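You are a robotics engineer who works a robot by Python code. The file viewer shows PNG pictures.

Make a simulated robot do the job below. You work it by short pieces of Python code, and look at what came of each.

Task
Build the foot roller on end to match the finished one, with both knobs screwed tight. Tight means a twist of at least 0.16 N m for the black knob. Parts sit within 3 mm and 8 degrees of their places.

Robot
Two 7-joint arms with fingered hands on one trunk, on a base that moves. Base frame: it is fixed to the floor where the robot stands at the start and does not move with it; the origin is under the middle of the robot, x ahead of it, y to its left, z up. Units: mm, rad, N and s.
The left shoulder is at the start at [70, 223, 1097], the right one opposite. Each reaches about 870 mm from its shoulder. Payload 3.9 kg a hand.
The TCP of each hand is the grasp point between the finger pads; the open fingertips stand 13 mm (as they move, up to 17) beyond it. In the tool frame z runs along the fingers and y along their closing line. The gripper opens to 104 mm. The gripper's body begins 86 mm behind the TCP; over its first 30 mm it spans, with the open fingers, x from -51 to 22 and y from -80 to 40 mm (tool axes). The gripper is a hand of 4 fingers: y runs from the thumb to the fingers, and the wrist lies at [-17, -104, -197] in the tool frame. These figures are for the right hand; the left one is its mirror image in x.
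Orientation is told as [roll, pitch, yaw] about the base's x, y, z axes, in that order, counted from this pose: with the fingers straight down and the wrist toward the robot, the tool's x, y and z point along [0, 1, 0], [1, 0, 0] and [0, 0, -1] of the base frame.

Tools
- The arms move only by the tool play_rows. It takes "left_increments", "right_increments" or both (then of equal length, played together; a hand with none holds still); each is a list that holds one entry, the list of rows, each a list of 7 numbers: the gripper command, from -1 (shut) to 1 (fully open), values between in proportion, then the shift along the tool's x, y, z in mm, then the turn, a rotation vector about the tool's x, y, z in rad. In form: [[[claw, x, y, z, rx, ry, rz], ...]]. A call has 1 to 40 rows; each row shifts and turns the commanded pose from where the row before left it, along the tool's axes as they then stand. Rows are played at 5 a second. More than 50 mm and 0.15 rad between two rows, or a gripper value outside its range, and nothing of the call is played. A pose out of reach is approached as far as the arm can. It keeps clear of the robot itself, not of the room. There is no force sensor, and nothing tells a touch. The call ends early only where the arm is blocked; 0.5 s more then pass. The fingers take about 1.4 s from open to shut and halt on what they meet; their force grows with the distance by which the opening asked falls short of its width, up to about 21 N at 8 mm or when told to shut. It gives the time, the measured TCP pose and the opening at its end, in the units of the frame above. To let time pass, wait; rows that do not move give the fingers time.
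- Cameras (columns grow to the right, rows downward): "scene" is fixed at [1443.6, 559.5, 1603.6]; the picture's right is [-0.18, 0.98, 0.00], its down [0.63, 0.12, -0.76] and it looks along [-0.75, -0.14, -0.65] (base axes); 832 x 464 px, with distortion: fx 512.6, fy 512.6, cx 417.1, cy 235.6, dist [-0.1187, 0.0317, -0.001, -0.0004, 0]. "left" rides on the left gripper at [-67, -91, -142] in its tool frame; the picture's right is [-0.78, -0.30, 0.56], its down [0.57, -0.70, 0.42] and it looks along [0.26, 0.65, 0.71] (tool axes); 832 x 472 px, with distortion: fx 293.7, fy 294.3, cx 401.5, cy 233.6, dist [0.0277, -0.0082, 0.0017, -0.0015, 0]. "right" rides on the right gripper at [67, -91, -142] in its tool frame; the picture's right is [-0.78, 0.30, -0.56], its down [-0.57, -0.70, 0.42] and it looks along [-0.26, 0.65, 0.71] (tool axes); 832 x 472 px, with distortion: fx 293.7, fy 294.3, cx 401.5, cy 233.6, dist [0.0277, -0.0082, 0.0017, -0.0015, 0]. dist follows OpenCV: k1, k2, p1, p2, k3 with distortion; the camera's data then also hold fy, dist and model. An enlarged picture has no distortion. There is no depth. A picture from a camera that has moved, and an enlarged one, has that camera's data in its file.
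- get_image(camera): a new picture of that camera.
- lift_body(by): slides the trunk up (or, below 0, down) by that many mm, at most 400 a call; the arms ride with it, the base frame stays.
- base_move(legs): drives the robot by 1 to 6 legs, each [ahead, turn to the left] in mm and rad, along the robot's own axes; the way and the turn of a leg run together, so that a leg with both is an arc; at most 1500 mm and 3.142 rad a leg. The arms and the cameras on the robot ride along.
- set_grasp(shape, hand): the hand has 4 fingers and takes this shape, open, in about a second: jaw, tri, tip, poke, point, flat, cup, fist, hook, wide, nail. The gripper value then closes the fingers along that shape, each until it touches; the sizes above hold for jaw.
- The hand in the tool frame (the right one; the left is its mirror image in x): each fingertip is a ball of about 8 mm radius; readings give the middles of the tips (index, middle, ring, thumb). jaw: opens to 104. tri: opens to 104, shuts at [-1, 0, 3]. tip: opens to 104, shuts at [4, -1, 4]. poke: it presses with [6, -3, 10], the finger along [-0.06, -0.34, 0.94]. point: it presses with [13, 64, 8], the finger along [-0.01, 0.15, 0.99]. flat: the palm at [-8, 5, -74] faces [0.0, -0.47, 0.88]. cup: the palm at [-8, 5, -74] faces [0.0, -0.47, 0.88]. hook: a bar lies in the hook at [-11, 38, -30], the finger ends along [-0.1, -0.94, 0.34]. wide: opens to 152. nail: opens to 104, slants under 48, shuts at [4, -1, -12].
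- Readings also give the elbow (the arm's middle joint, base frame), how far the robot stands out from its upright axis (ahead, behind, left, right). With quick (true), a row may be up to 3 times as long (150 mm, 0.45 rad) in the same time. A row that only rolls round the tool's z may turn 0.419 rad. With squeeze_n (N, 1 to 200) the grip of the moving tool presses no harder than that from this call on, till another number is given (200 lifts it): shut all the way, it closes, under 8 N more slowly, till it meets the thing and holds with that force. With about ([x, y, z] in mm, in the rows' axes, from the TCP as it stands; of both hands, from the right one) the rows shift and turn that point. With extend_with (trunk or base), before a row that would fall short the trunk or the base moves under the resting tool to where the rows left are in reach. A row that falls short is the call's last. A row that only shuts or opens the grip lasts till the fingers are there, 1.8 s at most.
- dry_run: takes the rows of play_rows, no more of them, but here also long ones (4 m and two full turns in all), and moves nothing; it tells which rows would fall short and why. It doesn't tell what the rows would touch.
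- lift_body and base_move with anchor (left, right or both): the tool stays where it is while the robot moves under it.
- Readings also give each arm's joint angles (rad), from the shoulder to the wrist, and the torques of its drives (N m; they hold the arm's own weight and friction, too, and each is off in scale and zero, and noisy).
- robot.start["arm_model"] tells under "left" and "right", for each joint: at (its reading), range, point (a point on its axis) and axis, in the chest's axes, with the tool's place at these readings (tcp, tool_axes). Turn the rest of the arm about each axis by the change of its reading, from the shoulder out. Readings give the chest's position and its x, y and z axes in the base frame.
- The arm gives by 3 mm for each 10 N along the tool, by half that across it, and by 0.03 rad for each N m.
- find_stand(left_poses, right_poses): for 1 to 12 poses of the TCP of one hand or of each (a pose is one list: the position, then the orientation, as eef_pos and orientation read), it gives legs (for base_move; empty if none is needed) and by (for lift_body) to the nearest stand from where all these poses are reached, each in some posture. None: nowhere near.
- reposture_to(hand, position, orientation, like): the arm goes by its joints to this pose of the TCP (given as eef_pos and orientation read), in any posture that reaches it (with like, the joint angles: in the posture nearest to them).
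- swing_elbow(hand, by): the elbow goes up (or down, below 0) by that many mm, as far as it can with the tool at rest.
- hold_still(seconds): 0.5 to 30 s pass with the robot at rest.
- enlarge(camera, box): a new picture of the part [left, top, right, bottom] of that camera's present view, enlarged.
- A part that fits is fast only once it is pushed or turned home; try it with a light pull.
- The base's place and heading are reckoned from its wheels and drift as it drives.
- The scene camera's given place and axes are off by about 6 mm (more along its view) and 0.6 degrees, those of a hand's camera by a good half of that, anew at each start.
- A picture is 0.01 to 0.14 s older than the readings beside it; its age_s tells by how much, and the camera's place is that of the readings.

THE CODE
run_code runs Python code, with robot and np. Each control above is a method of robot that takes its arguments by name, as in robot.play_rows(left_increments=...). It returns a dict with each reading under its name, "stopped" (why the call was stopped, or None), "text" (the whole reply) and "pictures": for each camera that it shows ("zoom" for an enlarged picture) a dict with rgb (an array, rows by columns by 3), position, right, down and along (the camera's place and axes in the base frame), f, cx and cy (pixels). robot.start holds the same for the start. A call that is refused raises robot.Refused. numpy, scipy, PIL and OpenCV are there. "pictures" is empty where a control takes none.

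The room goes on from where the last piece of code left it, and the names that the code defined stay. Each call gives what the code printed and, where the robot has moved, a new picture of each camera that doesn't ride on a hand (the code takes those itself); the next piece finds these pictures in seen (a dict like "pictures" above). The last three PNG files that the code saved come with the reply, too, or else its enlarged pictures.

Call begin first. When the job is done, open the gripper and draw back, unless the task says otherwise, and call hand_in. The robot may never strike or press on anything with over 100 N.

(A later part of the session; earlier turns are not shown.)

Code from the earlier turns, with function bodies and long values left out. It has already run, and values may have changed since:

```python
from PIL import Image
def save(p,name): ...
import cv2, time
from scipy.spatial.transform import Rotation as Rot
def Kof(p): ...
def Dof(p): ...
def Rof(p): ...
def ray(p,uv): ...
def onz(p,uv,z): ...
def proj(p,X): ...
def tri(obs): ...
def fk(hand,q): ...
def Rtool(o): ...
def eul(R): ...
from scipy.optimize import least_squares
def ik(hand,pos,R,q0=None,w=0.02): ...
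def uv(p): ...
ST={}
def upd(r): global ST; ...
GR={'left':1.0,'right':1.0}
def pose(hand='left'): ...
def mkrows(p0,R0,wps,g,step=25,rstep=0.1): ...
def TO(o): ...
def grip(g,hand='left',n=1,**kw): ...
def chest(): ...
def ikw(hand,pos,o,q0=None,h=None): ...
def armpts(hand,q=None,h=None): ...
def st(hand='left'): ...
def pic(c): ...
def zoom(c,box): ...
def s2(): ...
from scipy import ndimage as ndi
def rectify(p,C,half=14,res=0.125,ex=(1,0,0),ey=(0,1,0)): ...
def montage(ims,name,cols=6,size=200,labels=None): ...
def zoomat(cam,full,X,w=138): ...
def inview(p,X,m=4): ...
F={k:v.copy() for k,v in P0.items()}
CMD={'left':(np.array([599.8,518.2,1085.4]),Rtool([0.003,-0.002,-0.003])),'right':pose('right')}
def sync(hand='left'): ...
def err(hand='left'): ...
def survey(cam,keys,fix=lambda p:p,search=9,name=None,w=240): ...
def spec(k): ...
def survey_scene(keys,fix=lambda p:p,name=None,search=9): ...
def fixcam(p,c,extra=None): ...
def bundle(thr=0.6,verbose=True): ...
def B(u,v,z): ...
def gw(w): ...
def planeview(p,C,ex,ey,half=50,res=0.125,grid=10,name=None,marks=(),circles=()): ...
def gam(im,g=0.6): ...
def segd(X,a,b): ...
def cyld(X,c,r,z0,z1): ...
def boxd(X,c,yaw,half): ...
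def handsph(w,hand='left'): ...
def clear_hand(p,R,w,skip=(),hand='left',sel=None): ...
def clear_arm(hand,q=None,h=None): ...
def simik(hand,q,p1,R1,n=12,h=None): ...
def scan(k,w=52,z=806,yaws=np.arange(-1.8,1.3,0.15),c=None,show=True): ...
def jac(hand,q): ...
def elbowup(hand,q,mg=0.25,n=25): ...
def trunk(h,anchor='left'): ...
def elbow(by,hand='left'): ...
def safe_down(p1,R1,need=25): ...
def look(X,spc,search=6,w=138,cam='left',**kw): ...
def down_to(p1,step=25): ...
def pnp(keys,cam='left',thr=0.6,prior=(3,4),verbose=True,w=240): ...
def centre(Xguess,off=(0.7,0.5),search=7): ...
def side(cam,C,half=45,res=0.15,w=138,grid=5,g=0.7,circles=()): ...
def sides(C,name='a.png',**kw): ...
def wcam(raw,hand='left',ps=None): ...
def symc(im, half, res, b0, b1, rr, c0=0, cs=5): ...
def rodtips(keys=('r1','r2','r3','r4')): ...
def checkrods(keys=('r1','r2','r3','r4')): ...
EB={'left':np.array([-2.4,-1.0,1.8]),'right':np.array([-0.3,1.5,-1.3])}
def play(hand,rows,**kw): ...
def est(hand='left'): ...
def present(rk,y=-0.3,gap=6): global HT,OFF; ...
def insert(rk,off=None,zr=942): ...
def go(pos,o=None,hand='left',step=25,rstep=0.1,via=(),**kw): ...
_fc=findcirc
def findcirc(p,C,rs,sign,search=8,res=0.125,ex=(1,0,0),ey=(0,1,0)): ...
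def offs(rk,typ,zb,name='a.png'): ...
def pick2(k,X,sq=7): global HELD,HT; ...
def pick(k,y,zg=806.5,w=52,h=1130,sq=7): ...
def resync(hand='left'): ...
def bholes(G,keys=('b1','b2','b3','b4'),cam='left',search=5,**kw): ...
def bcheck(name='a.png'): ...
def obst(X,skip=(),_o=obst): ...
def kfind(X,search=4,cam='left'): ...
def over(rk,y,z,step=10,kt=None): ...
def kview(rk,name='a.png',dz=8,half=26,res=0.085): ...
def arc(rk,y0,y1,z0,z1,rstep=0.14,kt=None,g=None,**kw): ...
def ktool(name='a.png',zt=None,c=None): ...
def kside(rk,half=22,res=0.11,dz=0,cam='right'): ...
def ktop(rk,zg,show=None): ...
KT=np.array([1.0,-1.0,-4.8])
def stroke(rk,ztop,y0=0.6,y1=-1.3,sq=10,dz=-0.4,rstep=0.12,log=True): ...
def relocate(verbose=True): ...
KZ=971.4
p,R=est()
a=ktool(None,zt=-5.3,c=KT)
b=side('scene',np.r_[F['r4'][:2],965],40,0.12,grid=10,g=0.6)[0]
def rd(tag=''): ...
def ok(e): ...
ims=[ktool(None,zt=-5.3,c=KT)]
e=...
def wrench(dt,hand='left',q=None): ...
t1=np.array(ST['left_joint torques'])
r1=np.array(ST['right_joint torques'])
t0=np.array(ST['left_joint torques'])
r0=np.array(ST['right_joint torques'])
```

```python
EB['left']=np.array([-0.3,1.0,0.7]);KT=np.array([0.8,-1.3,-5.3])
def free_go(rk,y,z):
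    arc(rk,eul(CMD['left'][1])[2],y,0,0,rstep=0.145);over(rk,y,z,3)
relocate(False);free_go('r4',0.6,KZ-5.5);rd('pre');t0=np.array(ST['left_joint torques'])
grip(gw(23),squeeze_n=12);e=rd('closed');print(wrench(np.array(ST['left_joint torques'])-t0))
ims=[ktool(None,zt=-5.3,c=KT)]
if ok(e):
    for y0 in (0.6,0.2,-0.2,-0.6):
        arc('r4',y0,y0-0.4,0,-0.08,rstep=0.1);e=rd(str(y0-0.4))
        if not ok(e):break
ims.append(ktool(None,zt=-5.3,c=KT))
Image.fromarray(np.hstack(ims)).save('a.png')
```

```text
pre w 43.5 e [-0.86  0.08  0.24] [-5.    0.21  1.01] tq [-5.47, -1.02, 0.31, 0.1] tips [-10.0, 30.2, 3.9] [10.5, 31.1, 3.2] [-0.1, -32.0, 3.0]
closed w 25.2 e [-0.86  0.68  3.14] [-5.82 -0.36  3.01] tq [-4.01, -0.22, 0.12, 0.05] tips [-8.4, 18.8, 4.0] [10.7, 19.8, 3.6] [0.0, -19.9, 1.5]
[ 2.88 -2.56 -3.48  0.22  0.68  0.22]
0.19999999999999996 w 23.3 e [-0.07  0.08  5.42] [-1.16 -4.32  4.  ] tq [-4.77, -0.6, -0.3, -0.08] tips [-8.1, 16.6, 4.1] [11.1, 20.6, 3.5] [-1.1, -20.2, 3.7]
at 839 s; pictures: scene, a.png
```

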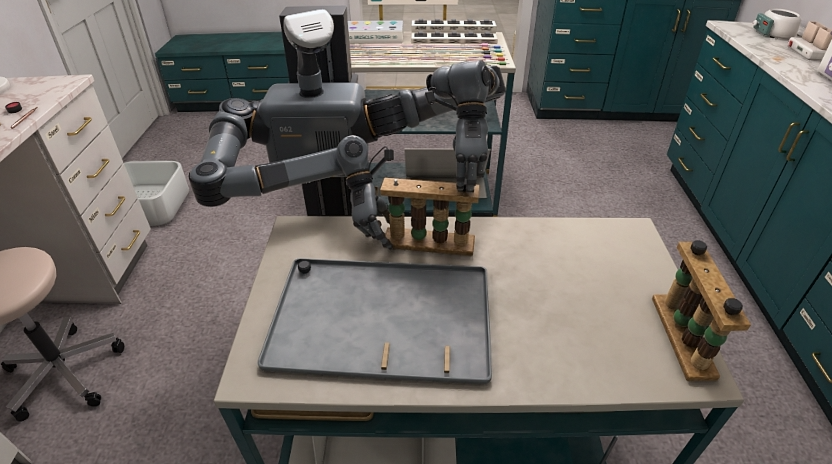

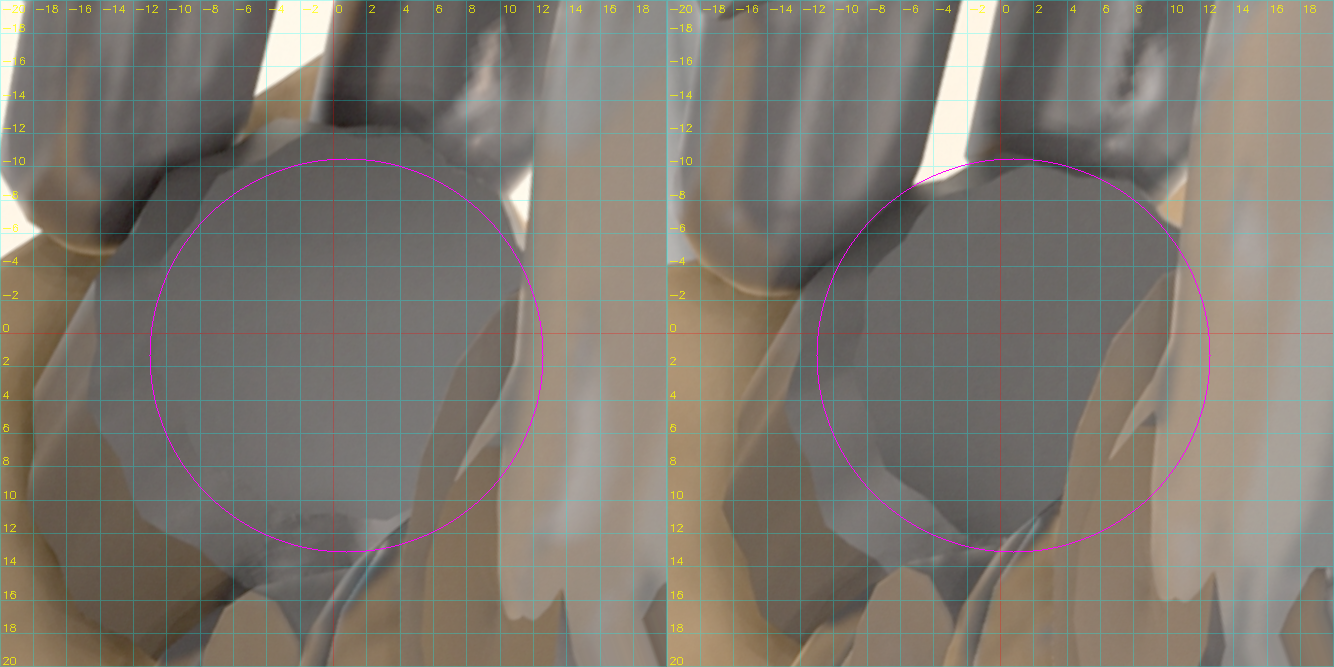

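```python
C=np.r_[F['r4'][:2],985]
a=side('scene',C+[30,0,0],50,0.17,grid=10,g=0.6)[0];t1=np.array(ST['left_joint torques']);q1=np.array(ST['left_joint angles']);print(ST['chest position'],ST['left_eef_pos'],q1,t1)
upd(robot.hold_still(seconds=1.5));rd('held');print(ST['left_joint angles'])
grip(gw(46));rd('open');t0=np.array(ST['left_joint torques']);print(ST['chest position'],ST['left_eef_pos'],np.array(ST['left_joint angles']),t0);print(wrench(t1-t0))
print(armpts('left',q1)[1]-armpts('left')[1])
b=side('scene',C+[30,0,0],50,0.17,grid=10,g=0.6)[0]
Image.fromarray(np.hstack([a,b])).save('a.png')
```

```text
[129.4, 21.8, 918.4] [509.5, 494.3, 969.8] [ 1.94  2.15 -1.41  2.19  1.78 -1.35  0.52] [ 3.85 -2.12  3.61 -4.77 -0.6  -0.3  -0.08]
held w 23.3 e [-1.17  0.78  2.02] [-1.56 -2.36  4.  ] tq [-4.49, -0.63, 0.19, 0.09] tips [-8.6, 17.6, 4.5] [11.1, 20.6, 3.5] [-0.6, -21.3, 2.8]
[1.941, 2.155, -1.415, 2.199, 1.775, -1.346, 0.52]
open w 45.1 e [-0.47  1.38  0.32] [-3.14  0.38  0.  ] tq [-5.27, -0.85, 0.42, 0.1] tips [-10.2, 30.9, 3.8] [11.0, 31.2, 3.8] [-0.1, -31.2, 3.5]
[129.2, 22.2, 920.0] [509.1, 495.6, 964.7] [ 1.94  2.16 -1.42  2.2   1.77 -1.34  0.52] [ 6.62 -1.86  7.1  -5.27 -0.85  0.42  0.1 ]
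[ 2.58  2.5  -7.23 -0.04  0.36 -0.08]
[ 0.36 -0.48  4.23]
at 842 s; pictures: scene, a.png
```

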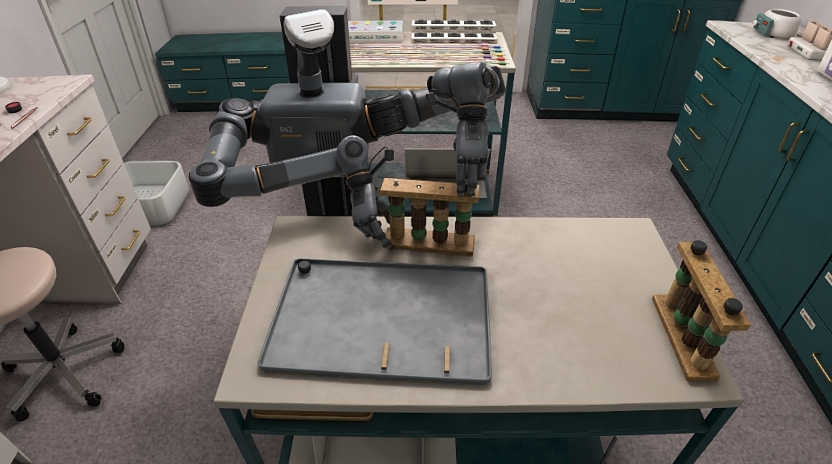

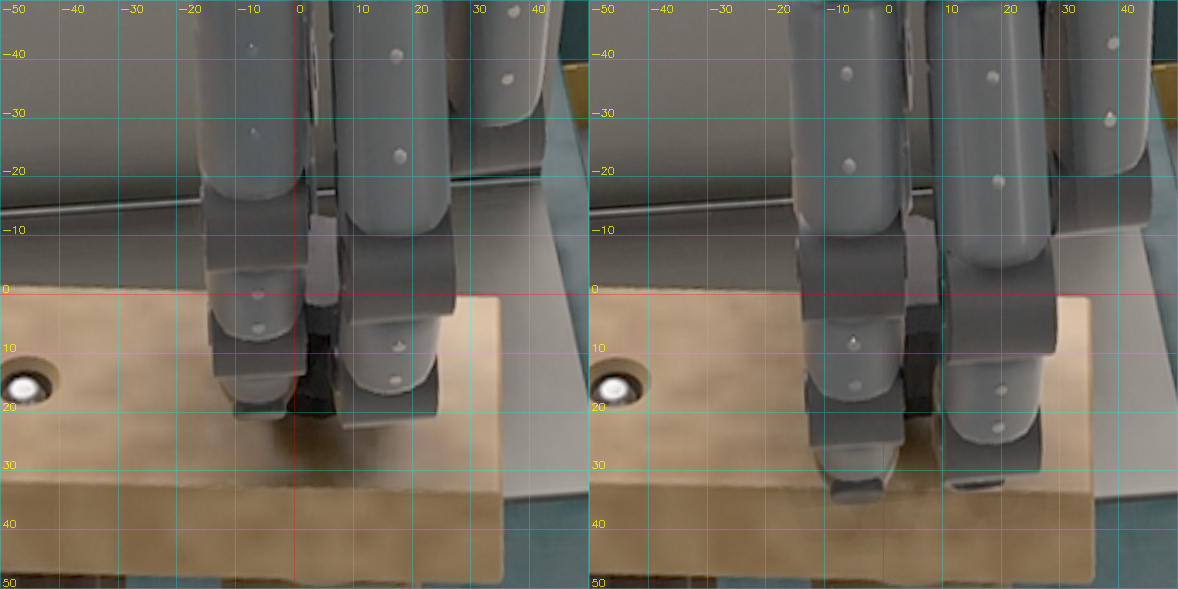

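```python
def kphase(rk,zg,z=None):
    z=look(np.r_[F[rk][:2],zg],None,cam='scene') if z is None else z
    X,r,sc,vis=_fc(z,np.r_[F[rk][:2],zg],[11.3,11.55],-1,4)
    im,n=rectify(z,X,15,0.05);g=cv2.GaussianBlur(im.astype(np.float32).mean(2),(0,0),2)
    th=np.linspace(0,2*np.pi,360,endpoint=False);rr=np.arange(10.2,12.8,0.05)
    Pm=ndi.map_coordinates(g,[n+rr[None]*np.sin(th[:,None])/0.05,n+rr[None]*np.cos(th[:,None])/0.05],order=1)
    D=-np.gradient(Pm,axis=1);w=np.maximum(D,0)**3;e=(w*rr).sum(1)/(w.sum(1)+1e-9);wt=D.max(1)>0.45*np.percentile(D.max(1),75)
    A=np.c_[np.ones(360),np.cos(th),np.sin(th),np.cos(2*th),np.sin(2*th),np.cos(12*th),np.sin(12*th)]
    x=least_squares(lambda x:(A@x-e)[wt]/0.1,np.r_[11.5,np.zeros(6)],loss='soft_l1').x
    return round(np.degrees(np.arctan2(x[6],x[5]))/12%30,1),round(np.hypot(x[5],x[6]),2)
def stroke(rk,ztop,y0=0.6,y1=-1.3,w=24,parts=3,rstep=0.11,sq=14):
    relocate(False);free_go(rk,y0,max(ztop-6,963));eb=EB['left'].copy()
    grip(gw(w),squeeze_n=sq);ys=np.linspace(y0,y1,parts+1);good=True
    for a,b in zip(ys[:-1],ys[1:]):
        arc(rk,a,b,0,-(a-b)*0.2,rstep=rstep);e,er=err();e=e-eb;t1=np.array(ST['left_joint torques'])
        print(f'   y{b:.2f} w',ST['left_gripper_width'],'e',e,'rz',er[2].round(),'tq',t1[3:])
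        if e[2]>7 or ST['left_gripper_width']<18:good=False;break
    grip(gw(46));t0=np.array(ST['left_joint torques']);print('  wrench',wrench(t1-t0))
    EB['left']=0.5*(eb+err()[0])
    return good
KZ=971.2
for i in range(2):
    g=stroke('r4',KZ);KZ-=0.38;relocate();print(ktop('r4',KZ),kphase('r4',KZ),ST['right_gripper_width'])
    if not g:break
```

```text
y-0.03 w 22.0 e [-0.03  0.02 -0.02] rz 6.0 tq [-4.7  -0.55  0.3   0.12]
   y-0.67 w 23.4 e [-0.39  0.51  0.41] rz 4.0 tq [-3.75 -0.12  0.28  0.15]
   y-1.30 w 23.5 e [-0.14  0.44  0.93] rz 4.0 tq [-2.8   0.54  0.2   0.12]
  wrench [ 0.05 -2.44 -2.4   0.04 -0.04  0.03]
reloc {'r2': array([ 0.25, -0.75]), 'r3': array([ 0.12, -0.62])}
(np.float64(970.07), 0.49, 0.55, array([-0.12,  0.5 ]), 0.72) (np.float64(1.4), np.float64(0.25)) 58.7
   y-0.03 w 24.9 e [0.55 0.65 1.83] rz 5.0 tq [-4.77 -0.58  0.35  0.13]
   y-0.67 w 23.0 e [1.1  0.84 2.05] rz 2.0 tq [-3.84  0.01  0.38  0.14]
   y-1.30 w 24.7 e [0.95 1.67 1.58] rz 4.0 tq [-3.04  0.18  0.15  0.14]
  wrench [ 1.63 -1.37 -1.65  0.22  0.3  -0.09]
reloc {'r2': array([0.38, 0.12]), 'r3': array([0.5 , 0.12])}
(np.float64(969.86), 0.51, 0.55, array([-0.5 ,  0.25]), 0.81) (np.float64(16.2), np.float64(0.28)) 60.0
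at 867 s; pictures: scene, 1073_zoom.png, 1074_zoom.png, 1075_zoom.png
```

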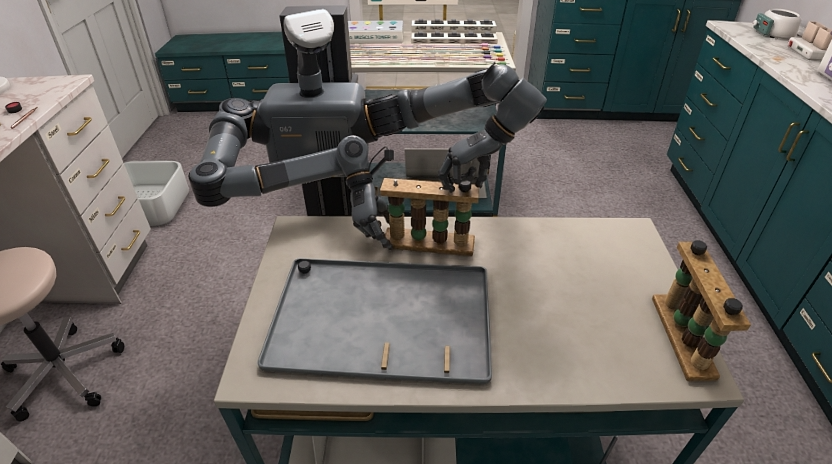

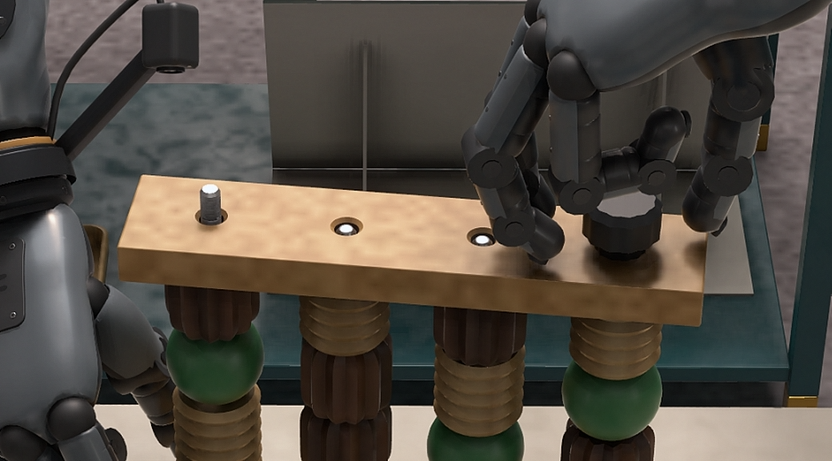

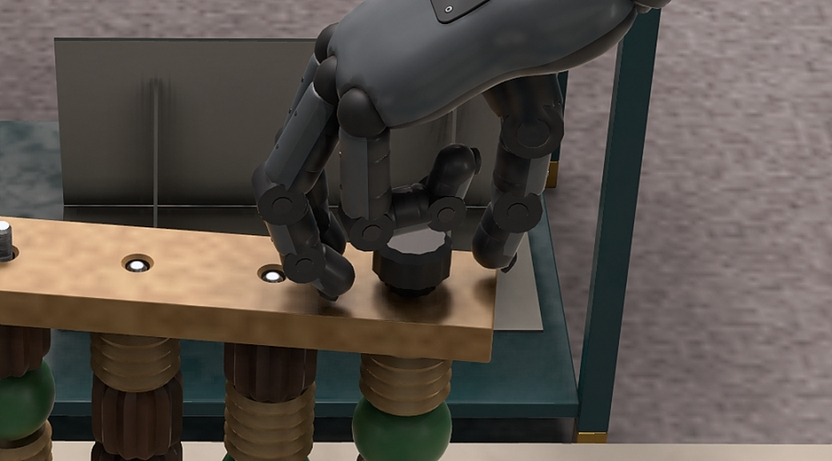

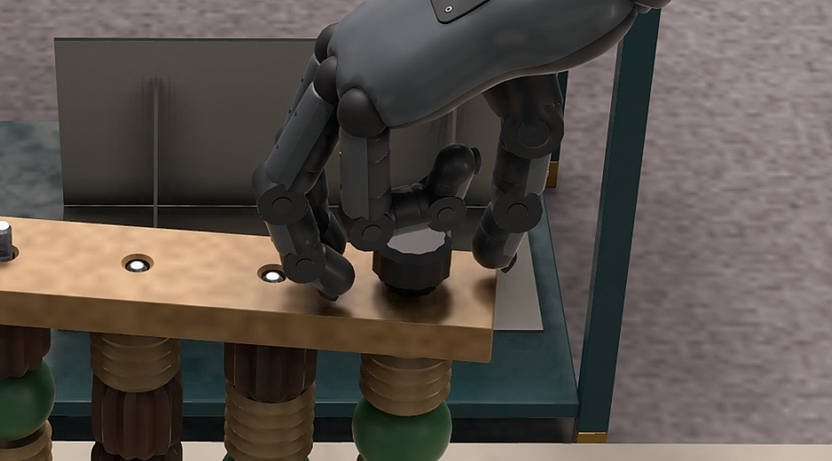

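```python
for i in range(3):
    g=stroke('r4',KZ,parts=5);KZ=max(KZ-0.38,969.2);relocate();print(ktop('r4',KZ),kphase('r4',KZ),ST['right_gripper_width'])
    if not g:break
Image.fromarray(side('scene',np.r_[F['r4'][:2],958],30,0.1,grid=5,g=0.6)[0]).save('a.png')
```

```text
y0.22 w 26.4 e [ 0.43  0.09 10.09] rz 13.0 tq [ 0.41  1.57 -0.51 -0.07]
  wrench [ -2.35  -6.97 -21.38   0.63  -1.31   0.1 ]
reloc {'r2': array([0.25, 0.  ]), 'r3': array([0.75, 0.  ])}
(np.float64(971.74), -2.9, 0.15, array([-0.88,  0.38]), 0.83) (np.float64(6.5), np.float64(0.22)) 60.6
at 874 s; pictures: scene, a.png
```

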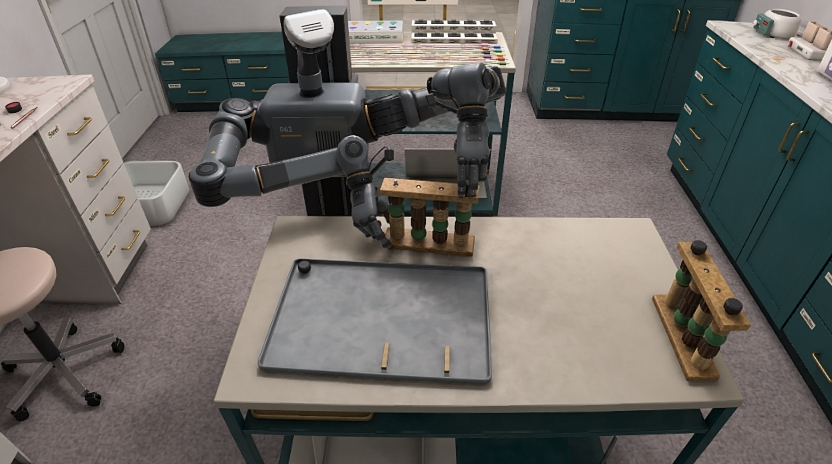

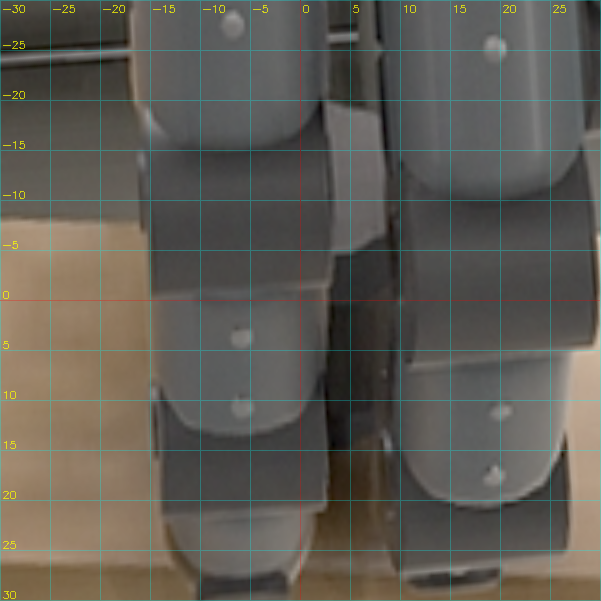

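```python
free_go('r4',0.6,964.5);rd('pre');t0=np.array(ST['left_joint torques'])
grip(gw(34));rd('34')
grip(gw(24),squeeze_n=14);rd('closed');print(wrench(np.array(ST['left_joint torques'])-t0))
for i in range(4):
    upd(robot.hold_still(seconds=0.5));rd('t%.1f'%ST['time_s']);print(wrench(np.array(ST['left_joint torques'])-t0))
```

```text
pre w 43.5 e [0.4  3.01 2.4 ] [-4.48  2.98  7.  ] tq [-5.79, -1.03, 0.23, 0.15] tips [-10.1, 31.5, 4.2] [10.3, 30.2, 3.8] [-0.4, -32.3, 2.9]
34 w 34.1 e [0.4  3.01 2.4 ] [-4.48  2.98  7.  ] tq [-5.39, -1.04, 0.27, 0.12] tips [-9.6, 24.7, 3.6] [11.6, 23.7, 3.5] [-0.4, -24.8, 3.6]
closed w 24.2 e [-1.1   3.21  9.1 ] [-0.76 -4.17 11.  ] tq [-1.93, 0.86, -0.22, -0.05] tips [-7.7, 19.0, 3.9] [11.1, 18.9, 4.0] [0.4, -17.3, 1.5]
[ -0.32  -2.6  -18.55   0.69  -0.95  -0.05]
t878.5 w 24.9 e [-1.8   3.31  8.6 ] [-0.82 -0.57  8.  ] tq [-2.85, 0.64, -0.1, 0.02] tips [-9.6, 20.7, 3.3] [11.1, 18.9, 4.0] [-0.6, -20.1, 2.3]
[ -3.6   -2.15 -13.84   0.25  -1.22  -0.27]
t879.0 w 25.0 e [-0.7   2.51  3.4 ] [-3.35  1.34  7.  ] tq [-5.2, -0.56, 0.08, 0.03] tips [-9.8, 20.4, 4.0] [11.2, 20.3, 3.4] [0.5, -21.8, 2.3]
[-0.07  0.39 -3.88 -0.04 -0.1  -0.15]
t879.5 w 24.9 e [-0.6   2.51  3.2 ] [-3.35  1.34  7.  ] tq [-5.34, -0.71, 0.1, 0.04] tips [-9.8, 20.4, 4.0] [11.2, 20.3, 3.4] [0.5, -21.8, 2.3]
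[ 0.5   0.7  -3.75  0.02 -0.06 -0.1 ]
t880.0 w 25.7 e [0.2  2.71 2.8 ] [-3.92  2.16  7.  ] tq [-5.21, -0.77, 0.08, 0.05] tips [-8.6, 18.3, 3.6] [11.2, 20.3, 3.4] [-0.5, -21.0, 2.6]
[ 0.37  1.48 -6.49  0.17 -0.43 -0.1 ]
at 880 s; pictures: scene
```

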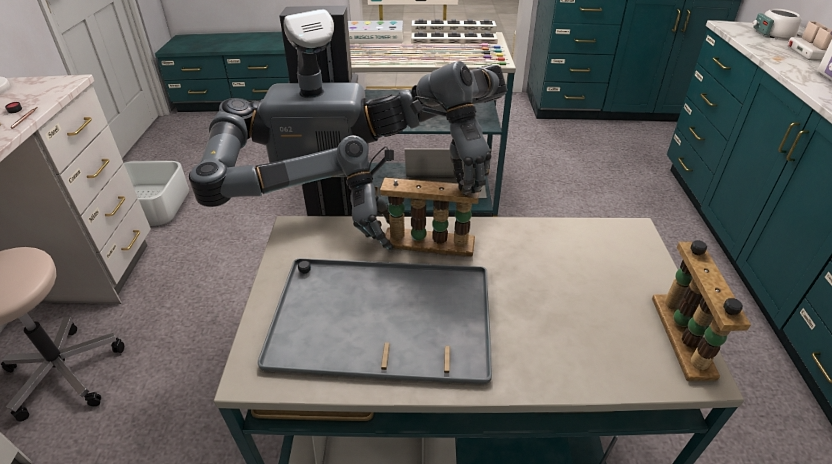

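```python
grip(gw(46));EB['left']=np.array([0.2,2.3,2.0]);resync();free_go('r4',-1.3,964);rd('pre');print(est()[0])
t0=np.array(ST['left_joint torques']);C=np.r_[F['r4'][:2],960];ims=[]
for w in (33,29,25):
    grip(gw(w),squeeze_n=14);rd(str(w));print(wrench(np.array(ST['left_joint torques'])-t0))
    ims.append(side('scene',C,36,0.14,grid=5,g=0.55)[0][:420])
upd(robot.hold_still(seconds=1.5));rd('held');ims.append(side('scene',C,36,0.14,grid=5,g=0.55)[0][:420])
Image.fromarray(np.vstack([np.hstack(ims[:2]),np.hstack(ims[2:])])).save('a.png')
```

```text
pre w 44.8 e [-0.27  0.17 -0.79] [-5.62  1.54  4.99] tq [-3.9, 0.13, 0.18, 0.05] tips [-10.1, 30.0, 3.2] [11.5, 31.1, 3.1] [0.8, -32.4, 2.9]
[509.61 496.07 963.68]
33 w 33.1 e [-0.67  0.67 -0.59] [-5.63  1.53  6.99] tq [-3.07, 0.29, 0.3, 0.12] tips [-8.7, 23.3, 4.4] [10.8, 23.0, 3.2] [-0.2, -24.8, 2.7]
[-0.15 -3.07 -0.08  0.49 -0.08  0.16]
29 w 29.1 e [-0.97  0.57  0.71] [-4.12 -0.12  9.  ] tq [-2.79, 0.43, 0.41, 0.11] tips [-9.0, 19.2, 3.0] [11.4, 20.2, 3.1] [-1.1, -21.0, 2.1]
[ 1.29 -3.37 -1.6   0.34  0.09  0.05]
25 w 28.6 e [-0.77  0.47  0.21] [-4.66  1.8   8.99] tq [-1.67, 1.19, 0.41, 0.1] tips [-9.0, 19.2, 3.0] [11.4, 20.2, 3.1] [-0.8, -22.1, 2.5]
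[ 0.54 -7.05 -2.61  0.38 -0.02  0.01]
held w 25.1 e [0.43 1.57 0.71] [-4.66  1.8   6.99] tq [-2.72, 0.43, 0.33, 0.07] tips [-8.1, 19.3, 4.0] [11.1, 19.5, 4.3] [-0.8, -22.1, 2.5]
at 889 s; pictures: scene, a.png
```

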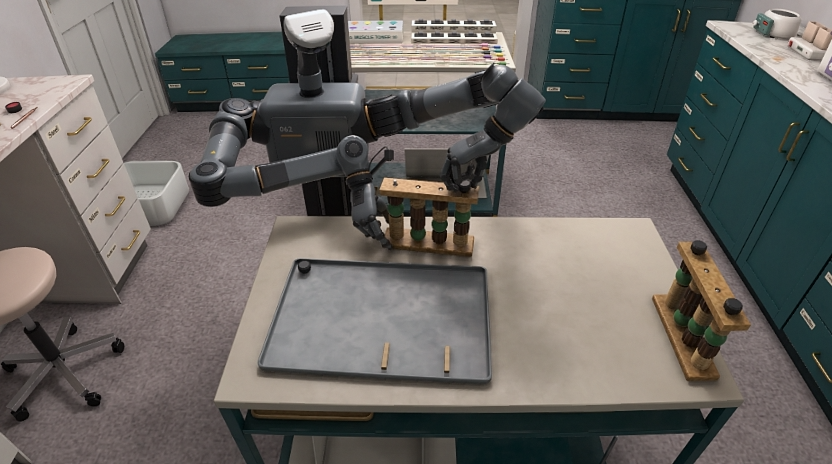

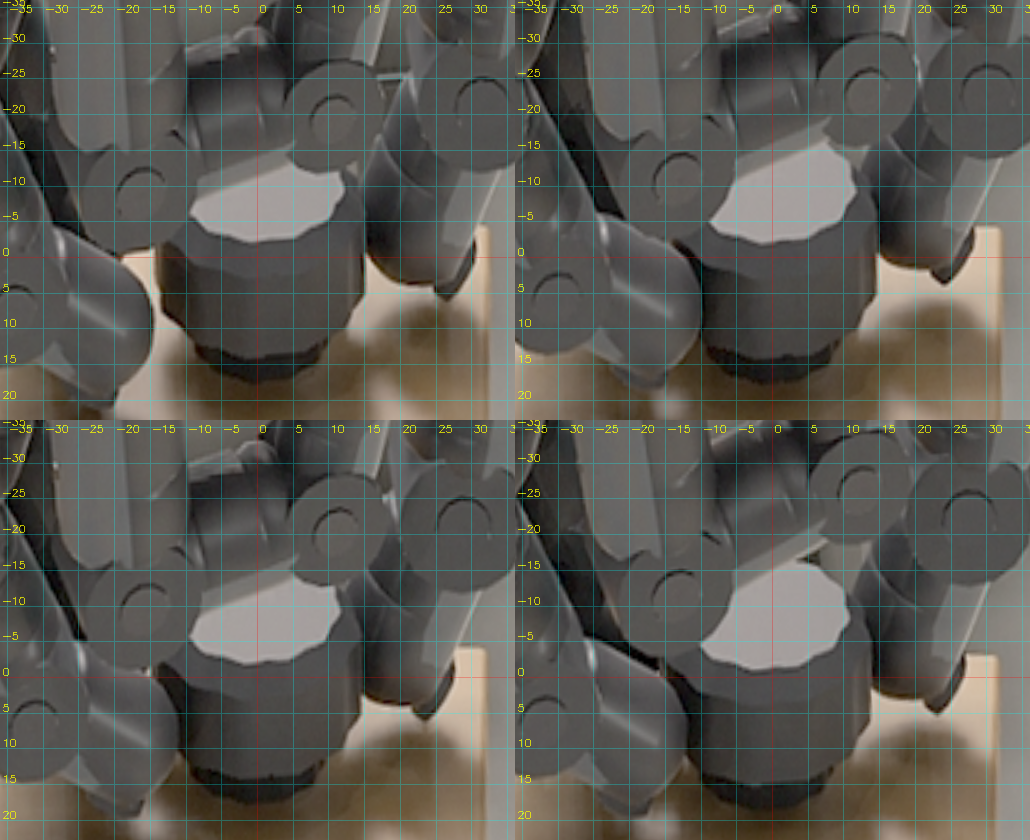

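```python
def close(ws=(31,27.5,24),sq=14,wait=1.0):
    for w in ws:grip(gw(w),squeeze_n=sq)
    if wait:upd(robot.hold_still(seconds=wait))
def stroke(rk,ztop,y0=0.6,y1=-1.3,ws=(31,27.5,24),parts=3,rstep=0.11,sq=14,stop7=-0.06):
    relocate(False);free_go(rk,y0,max(ztop-6.3,963.3));eb=EB['left'].copy()
    close(ws,sq);ys=np.linspace(y0,y1,parts+1);good=True
    print('   closed',ST['left_gripper_width'],err()[0]-eb,np.array(ST['left_joint torques'])[3:])
    for a,b in zip(ys[:-1],ys[1:]):
        arc(rk,a,b,0,-(a-b)*0.2*(ztop>969.6),rstep=rstep);e,er=err();e=e-eb;t1=np.array(ST['left_joint torques'])
        print(f'   y{b:.2f} w',ST['left_gripper_width'],'e',e,'rz',er[2].round(),'tq',t1[3:],'R',np.array(ST['right_joint torques'])[4:])
        if e[2]>6 or ST['left_gripper_width']<18 or t1[6]<stop7:good=False;break
    grip(gw(46));t0=np.array(ST['left_joint torques']);print('  wrench',wrench(t1-t0))
    EB['left']=0.5*(eb+err()[0])
    return good
grip(gw(46));KZ=969.7
for i in range(2):
    g=stroke('r4',KZ,parts=5);KZ=max(KZ-0.38,969.2);relocate();print(ktop('r4',KZ),kphase('r4',KZ),ST['right_gripper_width'])
    if not g:break
Image.fromarray(side('scene',np.r_[F['r4'][:2],958],30,0.1,grid=5,g=0.6)[0]).save('a.png')
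```

```text
closed 24.3 [-1.08 -1.18  4.28] [-3.27  0.47 -0.38 -0.07]
   y0.22 w 24.6 e [-1.59 -0.01  0.06] rz 9.0 tq [-5.26 -0.86  0.39  0.08] R [-1.31 -0.08 -0.15]
   y-0.16 w 25.3 e [-0.21  2.39 -0.56] rz 1.0 tq [-4.8  -0.5   0.6   0.06] R [-1.34 -0.02 -0.09]
   y-0.54 w 23.9 e [-2.35 -0.05  1.71] rz 5.0 tq [-4.17 -0.19  0.51  0.12] R [-1.38  0.2  -0.09]
   y-0.92 w 21.3 e [0.5  1.61 0.19] rz 7.0 tq [-3.3   0.3   0.41  0.17] R [-1.33  0.45 -0.17]
   y-1.30 w 22.7 e [-0.43  1.16  1.27] rz 7.0 tq [-2.22  0.67  0.31  0.07] R [-1.4   0.64 -0.19]
  wrench [ 3.04 -3.61 -3.01  0.18  0.42 -0.28]
reloc {'r2': array([0.12, 0.12]), 'r3': array([ 0.62, -0.25])}
(np.float64(970.34), 0.66, 0.48, array([-1.  ,  0.62]), 0.61) (np.float64(26.1), np.float64(0.24)) 60.0
   closed 25.4 [-0.62 -0.33  3.85] [-5.32 -0.5  -0.2  -0.04]
   y0.22 w 25.0 e [-0.84  1.34  1.65] rz 10.0 tq [-4.55 -0.49  0.42  0.02] R [-1.36 -0.1  -0.03]
   y-0.16 w 22.2 e [-0.75  0.14 -0.15] rz 10.0 tq [-4.58 -0.39  0.41  0.13] R [-1.49  0.26 -0.1 ]
   y-0.54 w 25.5 e [-1.5   1.3  -0.05] rz 8.0 tq [-3.74 -0.1   0.53  0.1 ] R [-1.47  0.42 -0.13]
   y-0.92 w 23.9 e [-0.85  0.97 -0.45] rz 6.0 tq [-3.2   0.46  0.47  0.13] R [-1.33  0.38 -0.18]
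   y-1.30 w 25.8 e [ 0.33  1.91 -0.35] rz 7.0 tq [-3.1   0.44  0.36  0.1 ] R [-1.26  0.3  -0.17]
  wrench [-0.17 -1.67 -1.46 -0.03 -0.2   0.07]
reloc {'r2': array([0.38, 0.62]), 'r3': array([0.5 , 0.62])}
(np.float64(970.14), 0.53, 0.49, array([-1.12,  0.88]), 0.64) (np.float64(25.1), np.float64(0.24)) 60.5
at 920 s; pictures: scene, a.png
```

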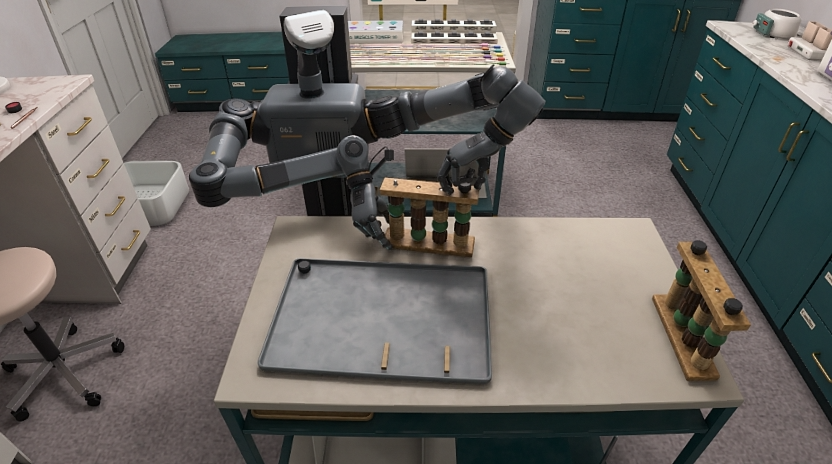

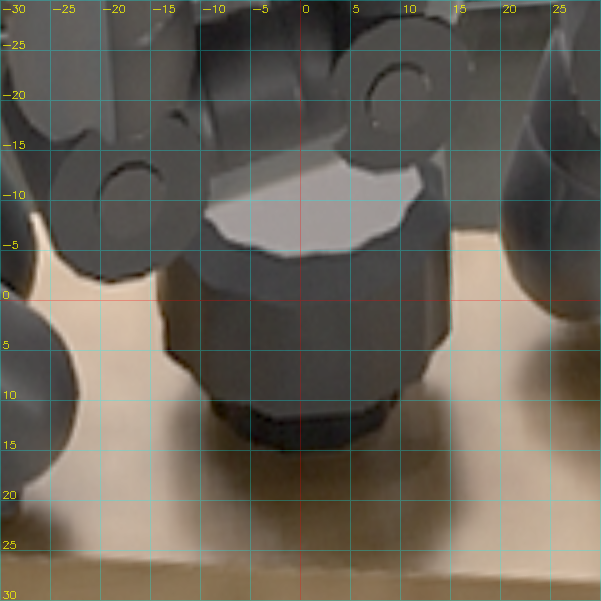

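```python
go(CMD['left'][0]+[0,0,40],step=10)
OV=[0,-0.55,-0.1];PV=np.array([490,625,890.])
print(robot.dry_run(left_increments=[mkrows(*CMD['left'],[([500,630,1000],TO([0,-0.2,-0.5])),(PV,TO(OV))],GR['left'],40,0.14)])['text'])
go(PV,OV,via=[([500,630,1000],[0,-0.2,-0.5])]);st()
relocate();print(ktop('r4',969.5),kphase('r4',969.5))
a=side('left',np.r_[F['r4'][:2],952],25,0.08,grid=5,g=0.6)[0];b=side('scene',np.r_[F['r4'][:2],958],25,0.08,grid=5,g=0.6)[0]
Image.fromarray(np.hstack([a,b])).save('a.png');save(pic('left'),'left.png')
```

```text
every row is in reach
left fingertips at the last pose, as now bent (base frame): [[516.0, 614.0, 903.0], [518.0, 634.0, 903.0], [457.0, 659.0, 932.0], [463.0, 628.0, 871.0]]
left [487.4 627.  890.8] [-0.003, -0.549, -0.087] w 44.4 q [ 1.67  2.48 -1.63  1.97  2.54 -0.65 -0.78] el [3.1, 472.6, 997.0] h 918.9
reloc {'r2': array([0., 0.]), 'r3': array([-0.5 ,  0.38])}
(np.float64(969.95), 0.1, 0.94, array([-0.62,  0.38]), 0.91) (np.float64(25.2), np.float64(0.28))
at 924 s; pictures: scene, a.png, left.png
```

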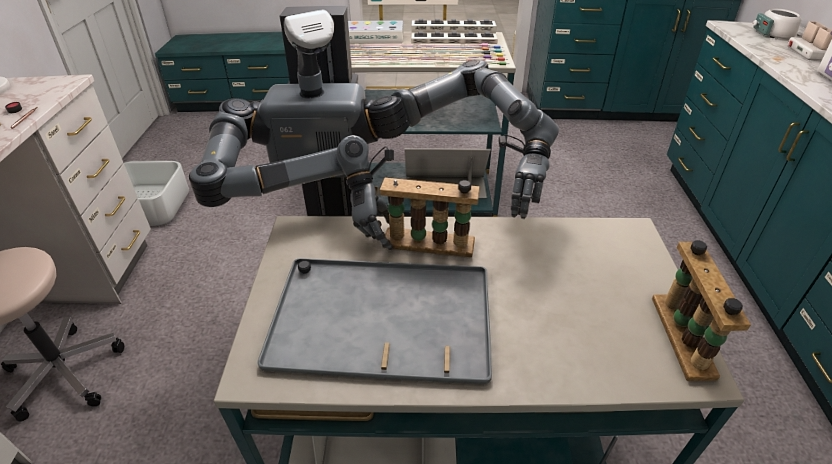

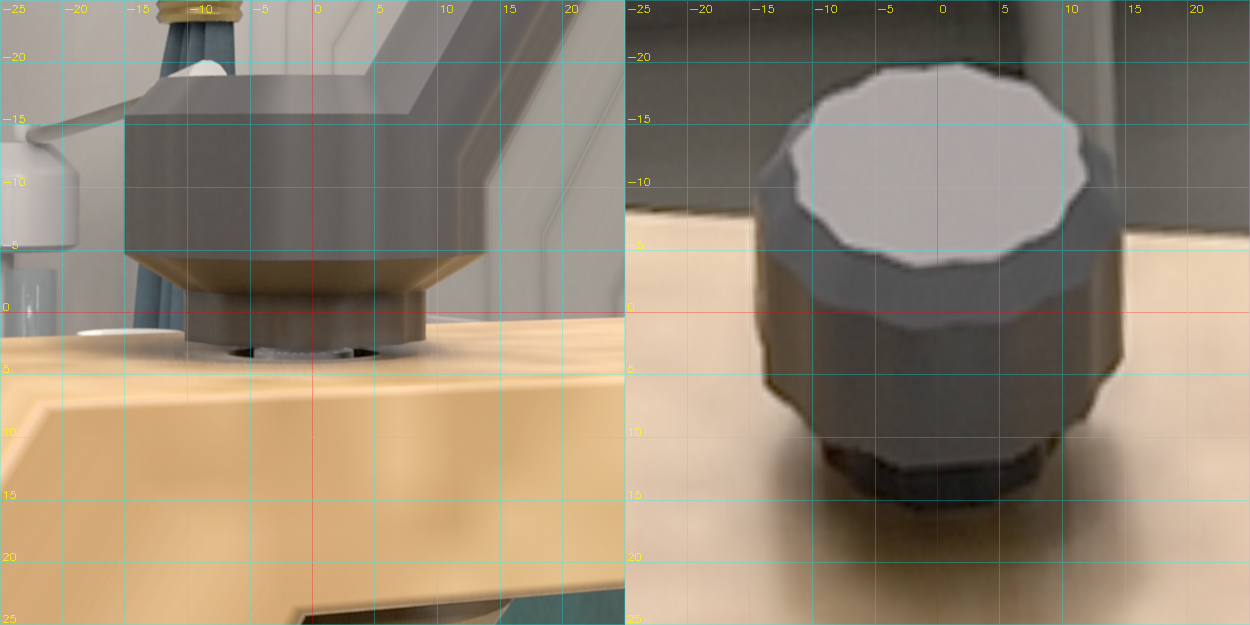

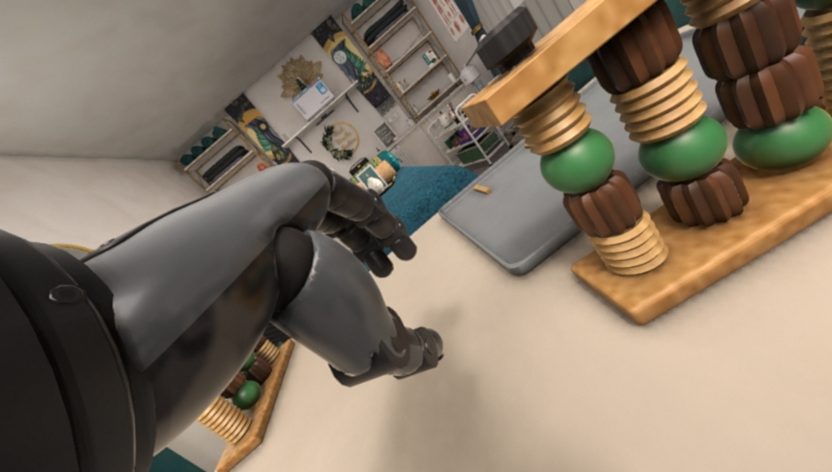

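```python
def back_over(rk,y=0.6):
    go([500,630,1010],[0,-0.2,-0.2]);go([F[rk][0],F[rk][1],1005],y,rstep=0.12);over(rk,y,985,8)
back_over('r4');KZ=969.9
for i in range(4):
    g=stroke('r4',KZ,parts=4);KZ=max(KZ-0.38,968.6);relocate();print(kphase('r4',KZ),ST['right_gripper_width'])
    if not g:break
save(look([510,420,880],None,cam='scene',w=170),'a.png')
```

```text
go err [-1.45  4.12 -0.2 ] [ 0.25  1.39 16.  ]
   closed 24.0 [-0.39 -1.29  1.04] [-5.93 -0.82 -0.09  0.  ]
   y0.12 w 24.2 e [-0.76 -0.29  1.94] rz 14.0 tq [-6.   -0.88  0.45  0.07] R [-1.45 -0.18  0.  ]
   y-0.35 w 23.1 e [-0.51 -1.52  0.53] rz 8.0 tq [-4.53 -0.28  0.4   0.02] R [-1.35 -0.02 -0.02]
   y-0.82 w 25.4 e [-0.86 -0.82  0.13] rz 10.0 tq [-3.75  0.11  0.49  0.05] R [-1.39  0.29 -0.13]
   y-1.30 w 22.8 e [-0.14  0.55  0.72] rz 11.0 tq [-2.59  0.5   0.33  0.1 ] R [-1.49  0.55 -0.1 ]
  wrench [ 4.42 -1.94 -0.9   0.11  0.73 -0.41]
reloc {'r2': array([0.75, 0.  ]), 'r3': array([ 2.12, -0.75])}
(np.float64(24.3), np.float64(0.24)) 60.3
   closed 25.3 [ 0.45 -0.52  2.01] [-5.94 -0.78  0.09  0.03]
   y0.12 w 24.9 e [ 0.99 -0.02  1.51] rz 13.0 tq [-6.05 -1.01  0.48  0.05] R [-1.31 -0.05 -0.08]
   y-0.35 w 26.0 e [-1.07 -1.25  2.81] rz 13.0 tq [-3.56 -0.27  0.27 -0.02] R [-1.44  0.28 -0.13]
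   y-0.82 w 23.7 e [-1.02 -0.05  4.81] rz 11.0 tq [-2.64  0.04  0.22  0.01] R [-1.55  0.41 -0.18]
   y-1.30 w 22.8 e [-0.8   1.92  0.81] rz 10.0 tq [-2.42  0.43  0.26  0.15] R [-1.37  0.69 -0.24]
  wrench [ 3.86 -2.18  0.14  0.3   0.74 -0.33]
reloc {'r2': array([ 0.62, -0.38]), 'r3': array([0.88, 0.  ])}
(np.float64(22.9), np.float64(0.25)) 60.6
  go err [ 0.01  2.78 -0.11] [-0.64  4.43 16.  ]
   closed 24.2 [-0.73 -0.6  10.89] [-3.11  0.52 -0.72 -0.13]
   y0.12 w 21.9 e [-0.39  0.01  0.39] rz 17.0 tq [-6.41 -0.95  0.38  0.06] R [-1.3  0.  -0.1]
   y-0.35 w 21.5 e [-1.25  1.07  0.19] rz 14.0 tq [-4.56 -0.26  0.57  0.16] R [-1.35  0.13 -0.11]
   y-0.82 w 23.4 e [-0.7   0.97 -0.01] rz 16.0 tq [-3.88  0.21  0.38  0.15] R [-1.31  0.31 -0.17]
   y-1.30 w 23.2 e [-0.48  0.84  1.49] rz 12.0 tq [-2.13  0.59  0.41  0.05] R [-1.43  0.58 -0.14]
  wrench [ 3.61 -3.39 -2.14  0.24  0.48 -0.31]
reloc {'r2': array([-0.12, -0.12]), 'r3': array([-0.12, -0.12])}
(np.float64(22.6), np.float64(0.24)) 59.9
  go err [-1.8   2.86  0.86] [-0.57  0.82 15.  ]
   closed 22.8 [ 0.11 -0.04  0.89] [-5.52 -0.63  0.14  0.05]
   y0.12 w 23.9 e [-0.36  0.17  1.09] rz 16.0 tq [-5.66 -0.59  0.38  0.07] R [-1.29  0.01 -0.09]
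   y-0.35 w 22.5 e [0.19 0.44 0.99] rz 14.0 tq [-4.61 -0.2   0.64  0.09] R [-1.43  0.33 -0.08]
   y-0.82 w 23.6 e [-0.06  0.44 -0.11] rz 18.0 tq [-3.75  0.2   0.43  0.16] R [-1.42  0.52 -0.09]
   y-1.30 w 24.6 e [-0.54  0.51 -1.31] rz 15.0 tq [-2.7   0.47  0.41  0.06] R [-1.41  0.41 -0.04]
  wrench [ 0.22 -2.22 -2.43  0.03 -0.19  0.04]
reloc {'r2': array([0.25, 0.25]), 'r3': array([ 0.75, -0.12])}
(np.float64(23.1), np.float64(0.25)) 59.5
at 985 s; pictures: scene, a.png
```

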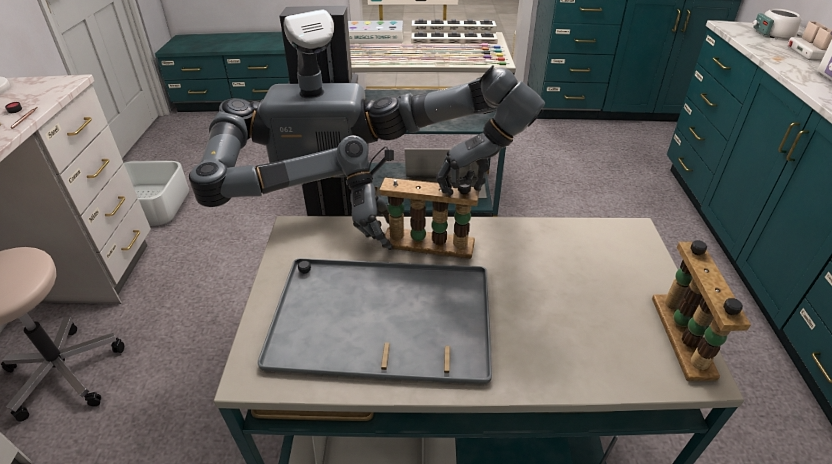

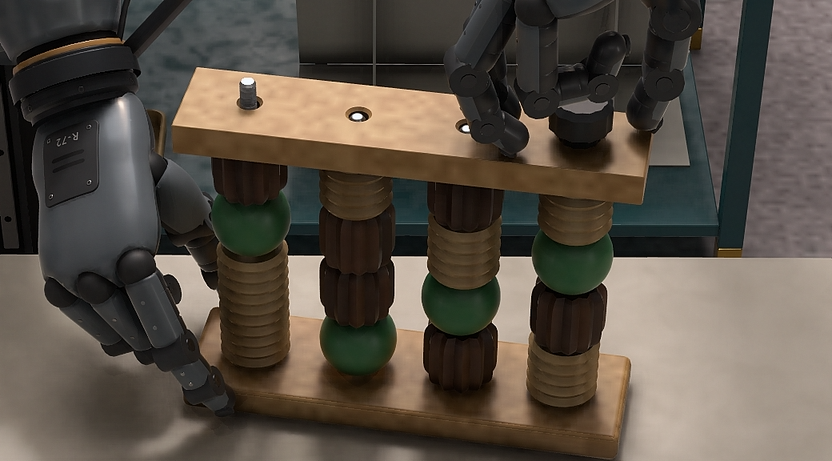

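```python
def relocate(verbose=True):
    z=look(np.r_[(F['r2']+F['r3'])[:2]/2,948],None,cam='scene');P={}
    for k in('r1','r2','r3','r4'):
        if k in KON:continue
        X,r,sc,vis=findcirc(z,F[k],*spec(k),8)
        if sc>(0.7 if k in('r1','r4') else 0.8):P[k]=X+(np.array([-0.75,-0.1,0]) if k in('r1','r4') else 0)
    if verbose:print('reloc',{k:(v-F[k])[:2].round(2) for k,v in P.items()})
    s={'r1':-77.7,'r2':-25.9,'r3':25.9,'r4':77.7}
    if len(P)>=2:
        A=np.array([[1,s[k]] for k in P]);x=np.linalg.lstsq(A,np.array([v[:2] for v in P.values()]),rcond=None)[0]
        a=x[1]/np.linalg.norm(x[1]);c=x[0]
        for k in s:F[k]=np.r_[c+a*s[k],F[k][2]]
        return np.r_[c,947],np.arctan2(-a[0],a[1])
KON={'r4'}
go(CMD['left'][0]+[0,0,40],step=10);c,ya=relocate();print(c,np.degrees(ya),ktop('r4',969.9),kphase('r4',969.9))
def sweep(rk,y0,y1,n,rstep=0.06,check=True,eb=None):
    out=[];ys=np.linspace(y0,y1,n+1)
    for a,b in zip(ys[:-1],ys[1:]):
        arc(rk,a,b,0,0,rstep=rstep);e=err()[0]-(0 if eb is None else eb)
        out.append((b,np.array(ST['left_joint torques']),np.array(ST['left_joint angles']),e,ST['left_gripper_width']))
        if check and (e[2]>8 or np.linalg.norm(e[:2])>5 or ST['left_gripper_width']<15):print('abort',e,ST['left_gripper_width']);break
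    return out
def twist(A,Bq,verbose=True):
    M=[]
    for (y,t1,q,e,w),(_,t0,_,_,_) in zip(A,Bq):
        p,R,J,_=jac('left',q);J=J.copy();J[:3]*=0.3;Rc=chest()[1]
        W=1/np.array([0.5,0.5,0.4,0.3,0.08,0.06,0.03])
        Aa=np.vstack([J.T*W[:,None],np.diag([0,0,0,1/0.08,1/0.08,0])[3:5]]);x=np.linalg.lstsq(Aa,np.r_[(t1-t0)*W,0,0],rcond=None)[0]
        M.append(x[5])
        if verbose:print(f'  y{y:.2f} w{w} e',e,'F',Rc@x[:3],'Mz %.3f'%x[5],'d7 %.2f'%(t1-t0)[6])
    return np.array(M)
E=err();CMD['left']=(CMD['left'][0],Rot.from_rotvec([0,0,E[1][2]/1000*0.8]).as_matrix()@CMD['left'][1]);resync()
free_go('r4',0.0,1000);over('r4',0.0,975,8);over('r4',0.0,962,4)
BASE=sweep('r4',0.0,-1.2,8,check=False);free_go('r4',0.0,962);BASE2=sweep('r4',0.0,-1.2,8,check=False)
print(twist(BASE2,BASE))
```

```text
go err [-1.66  3.9  -0.24] [-3.03  3.29 17.  ]
reloc {'r1': array([1.5, 0.4]), 'r2': array([0., 0.]), 'r3': array([-0.75,  0.75])}
[515.47 419.43 947.  ] -0.5920828868947492 (np.float64(969.67), 0.17, 0.94, array([-0.25,  0.62]), 0.91) (np.float64(22.8), np.float64(0.28))
  y-0.15 w46.2 e [ 1.67 -0.02 -0.38] F [-0.23  0.08  0.05] Mz -0.016 d7 -0.01
  y-0.30 w46.2 e [ 1.63 -0.05 -0.08] F [ 0.51  0.1  -0.3 ] Mz 0.041 d7 0.03
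  y-0.45 w46.2 e [ 0.42 -1.62  0.52] F [ 0.2  -0.04 -0.31] Mz 0.015 d7 0.01
  y-0.60 w46.2 e [ 1.92 -1.71  1.42] F [ 0.49  0.35 -0.31] Mz 0.115 d7 0.07
  y-0.75 w46.2 e [ 1.03 -3.23  1.62] F [ 0.08  0.31 -0.36] Mz -0.005 d7 -0.01
  y-0.90 w46.2 e [ 0.56 -1.39  0.62] F [ 0.12 -0.11 -0.71] Mz 0.044 d7 0.03
  y-1.05 w46.2 e [ 2.69 -0.88  1.02] F [-0.02 -0.31  0.1 ] Mz -0.086 d7 -0.06
  y-1.20 w46.2 e [ 2.21 -2.5   1.92] F [-0.24  0.07 -0.05] Mz 0.102 d7 0.07
[-0.02  0.04  0.02  0.12 -0.    0.04 -0.09  0.1 ]
at 1011 s; pictures: scene, 1216_zoom.png, 1217_zoom.png, 1218_zoom.png
```

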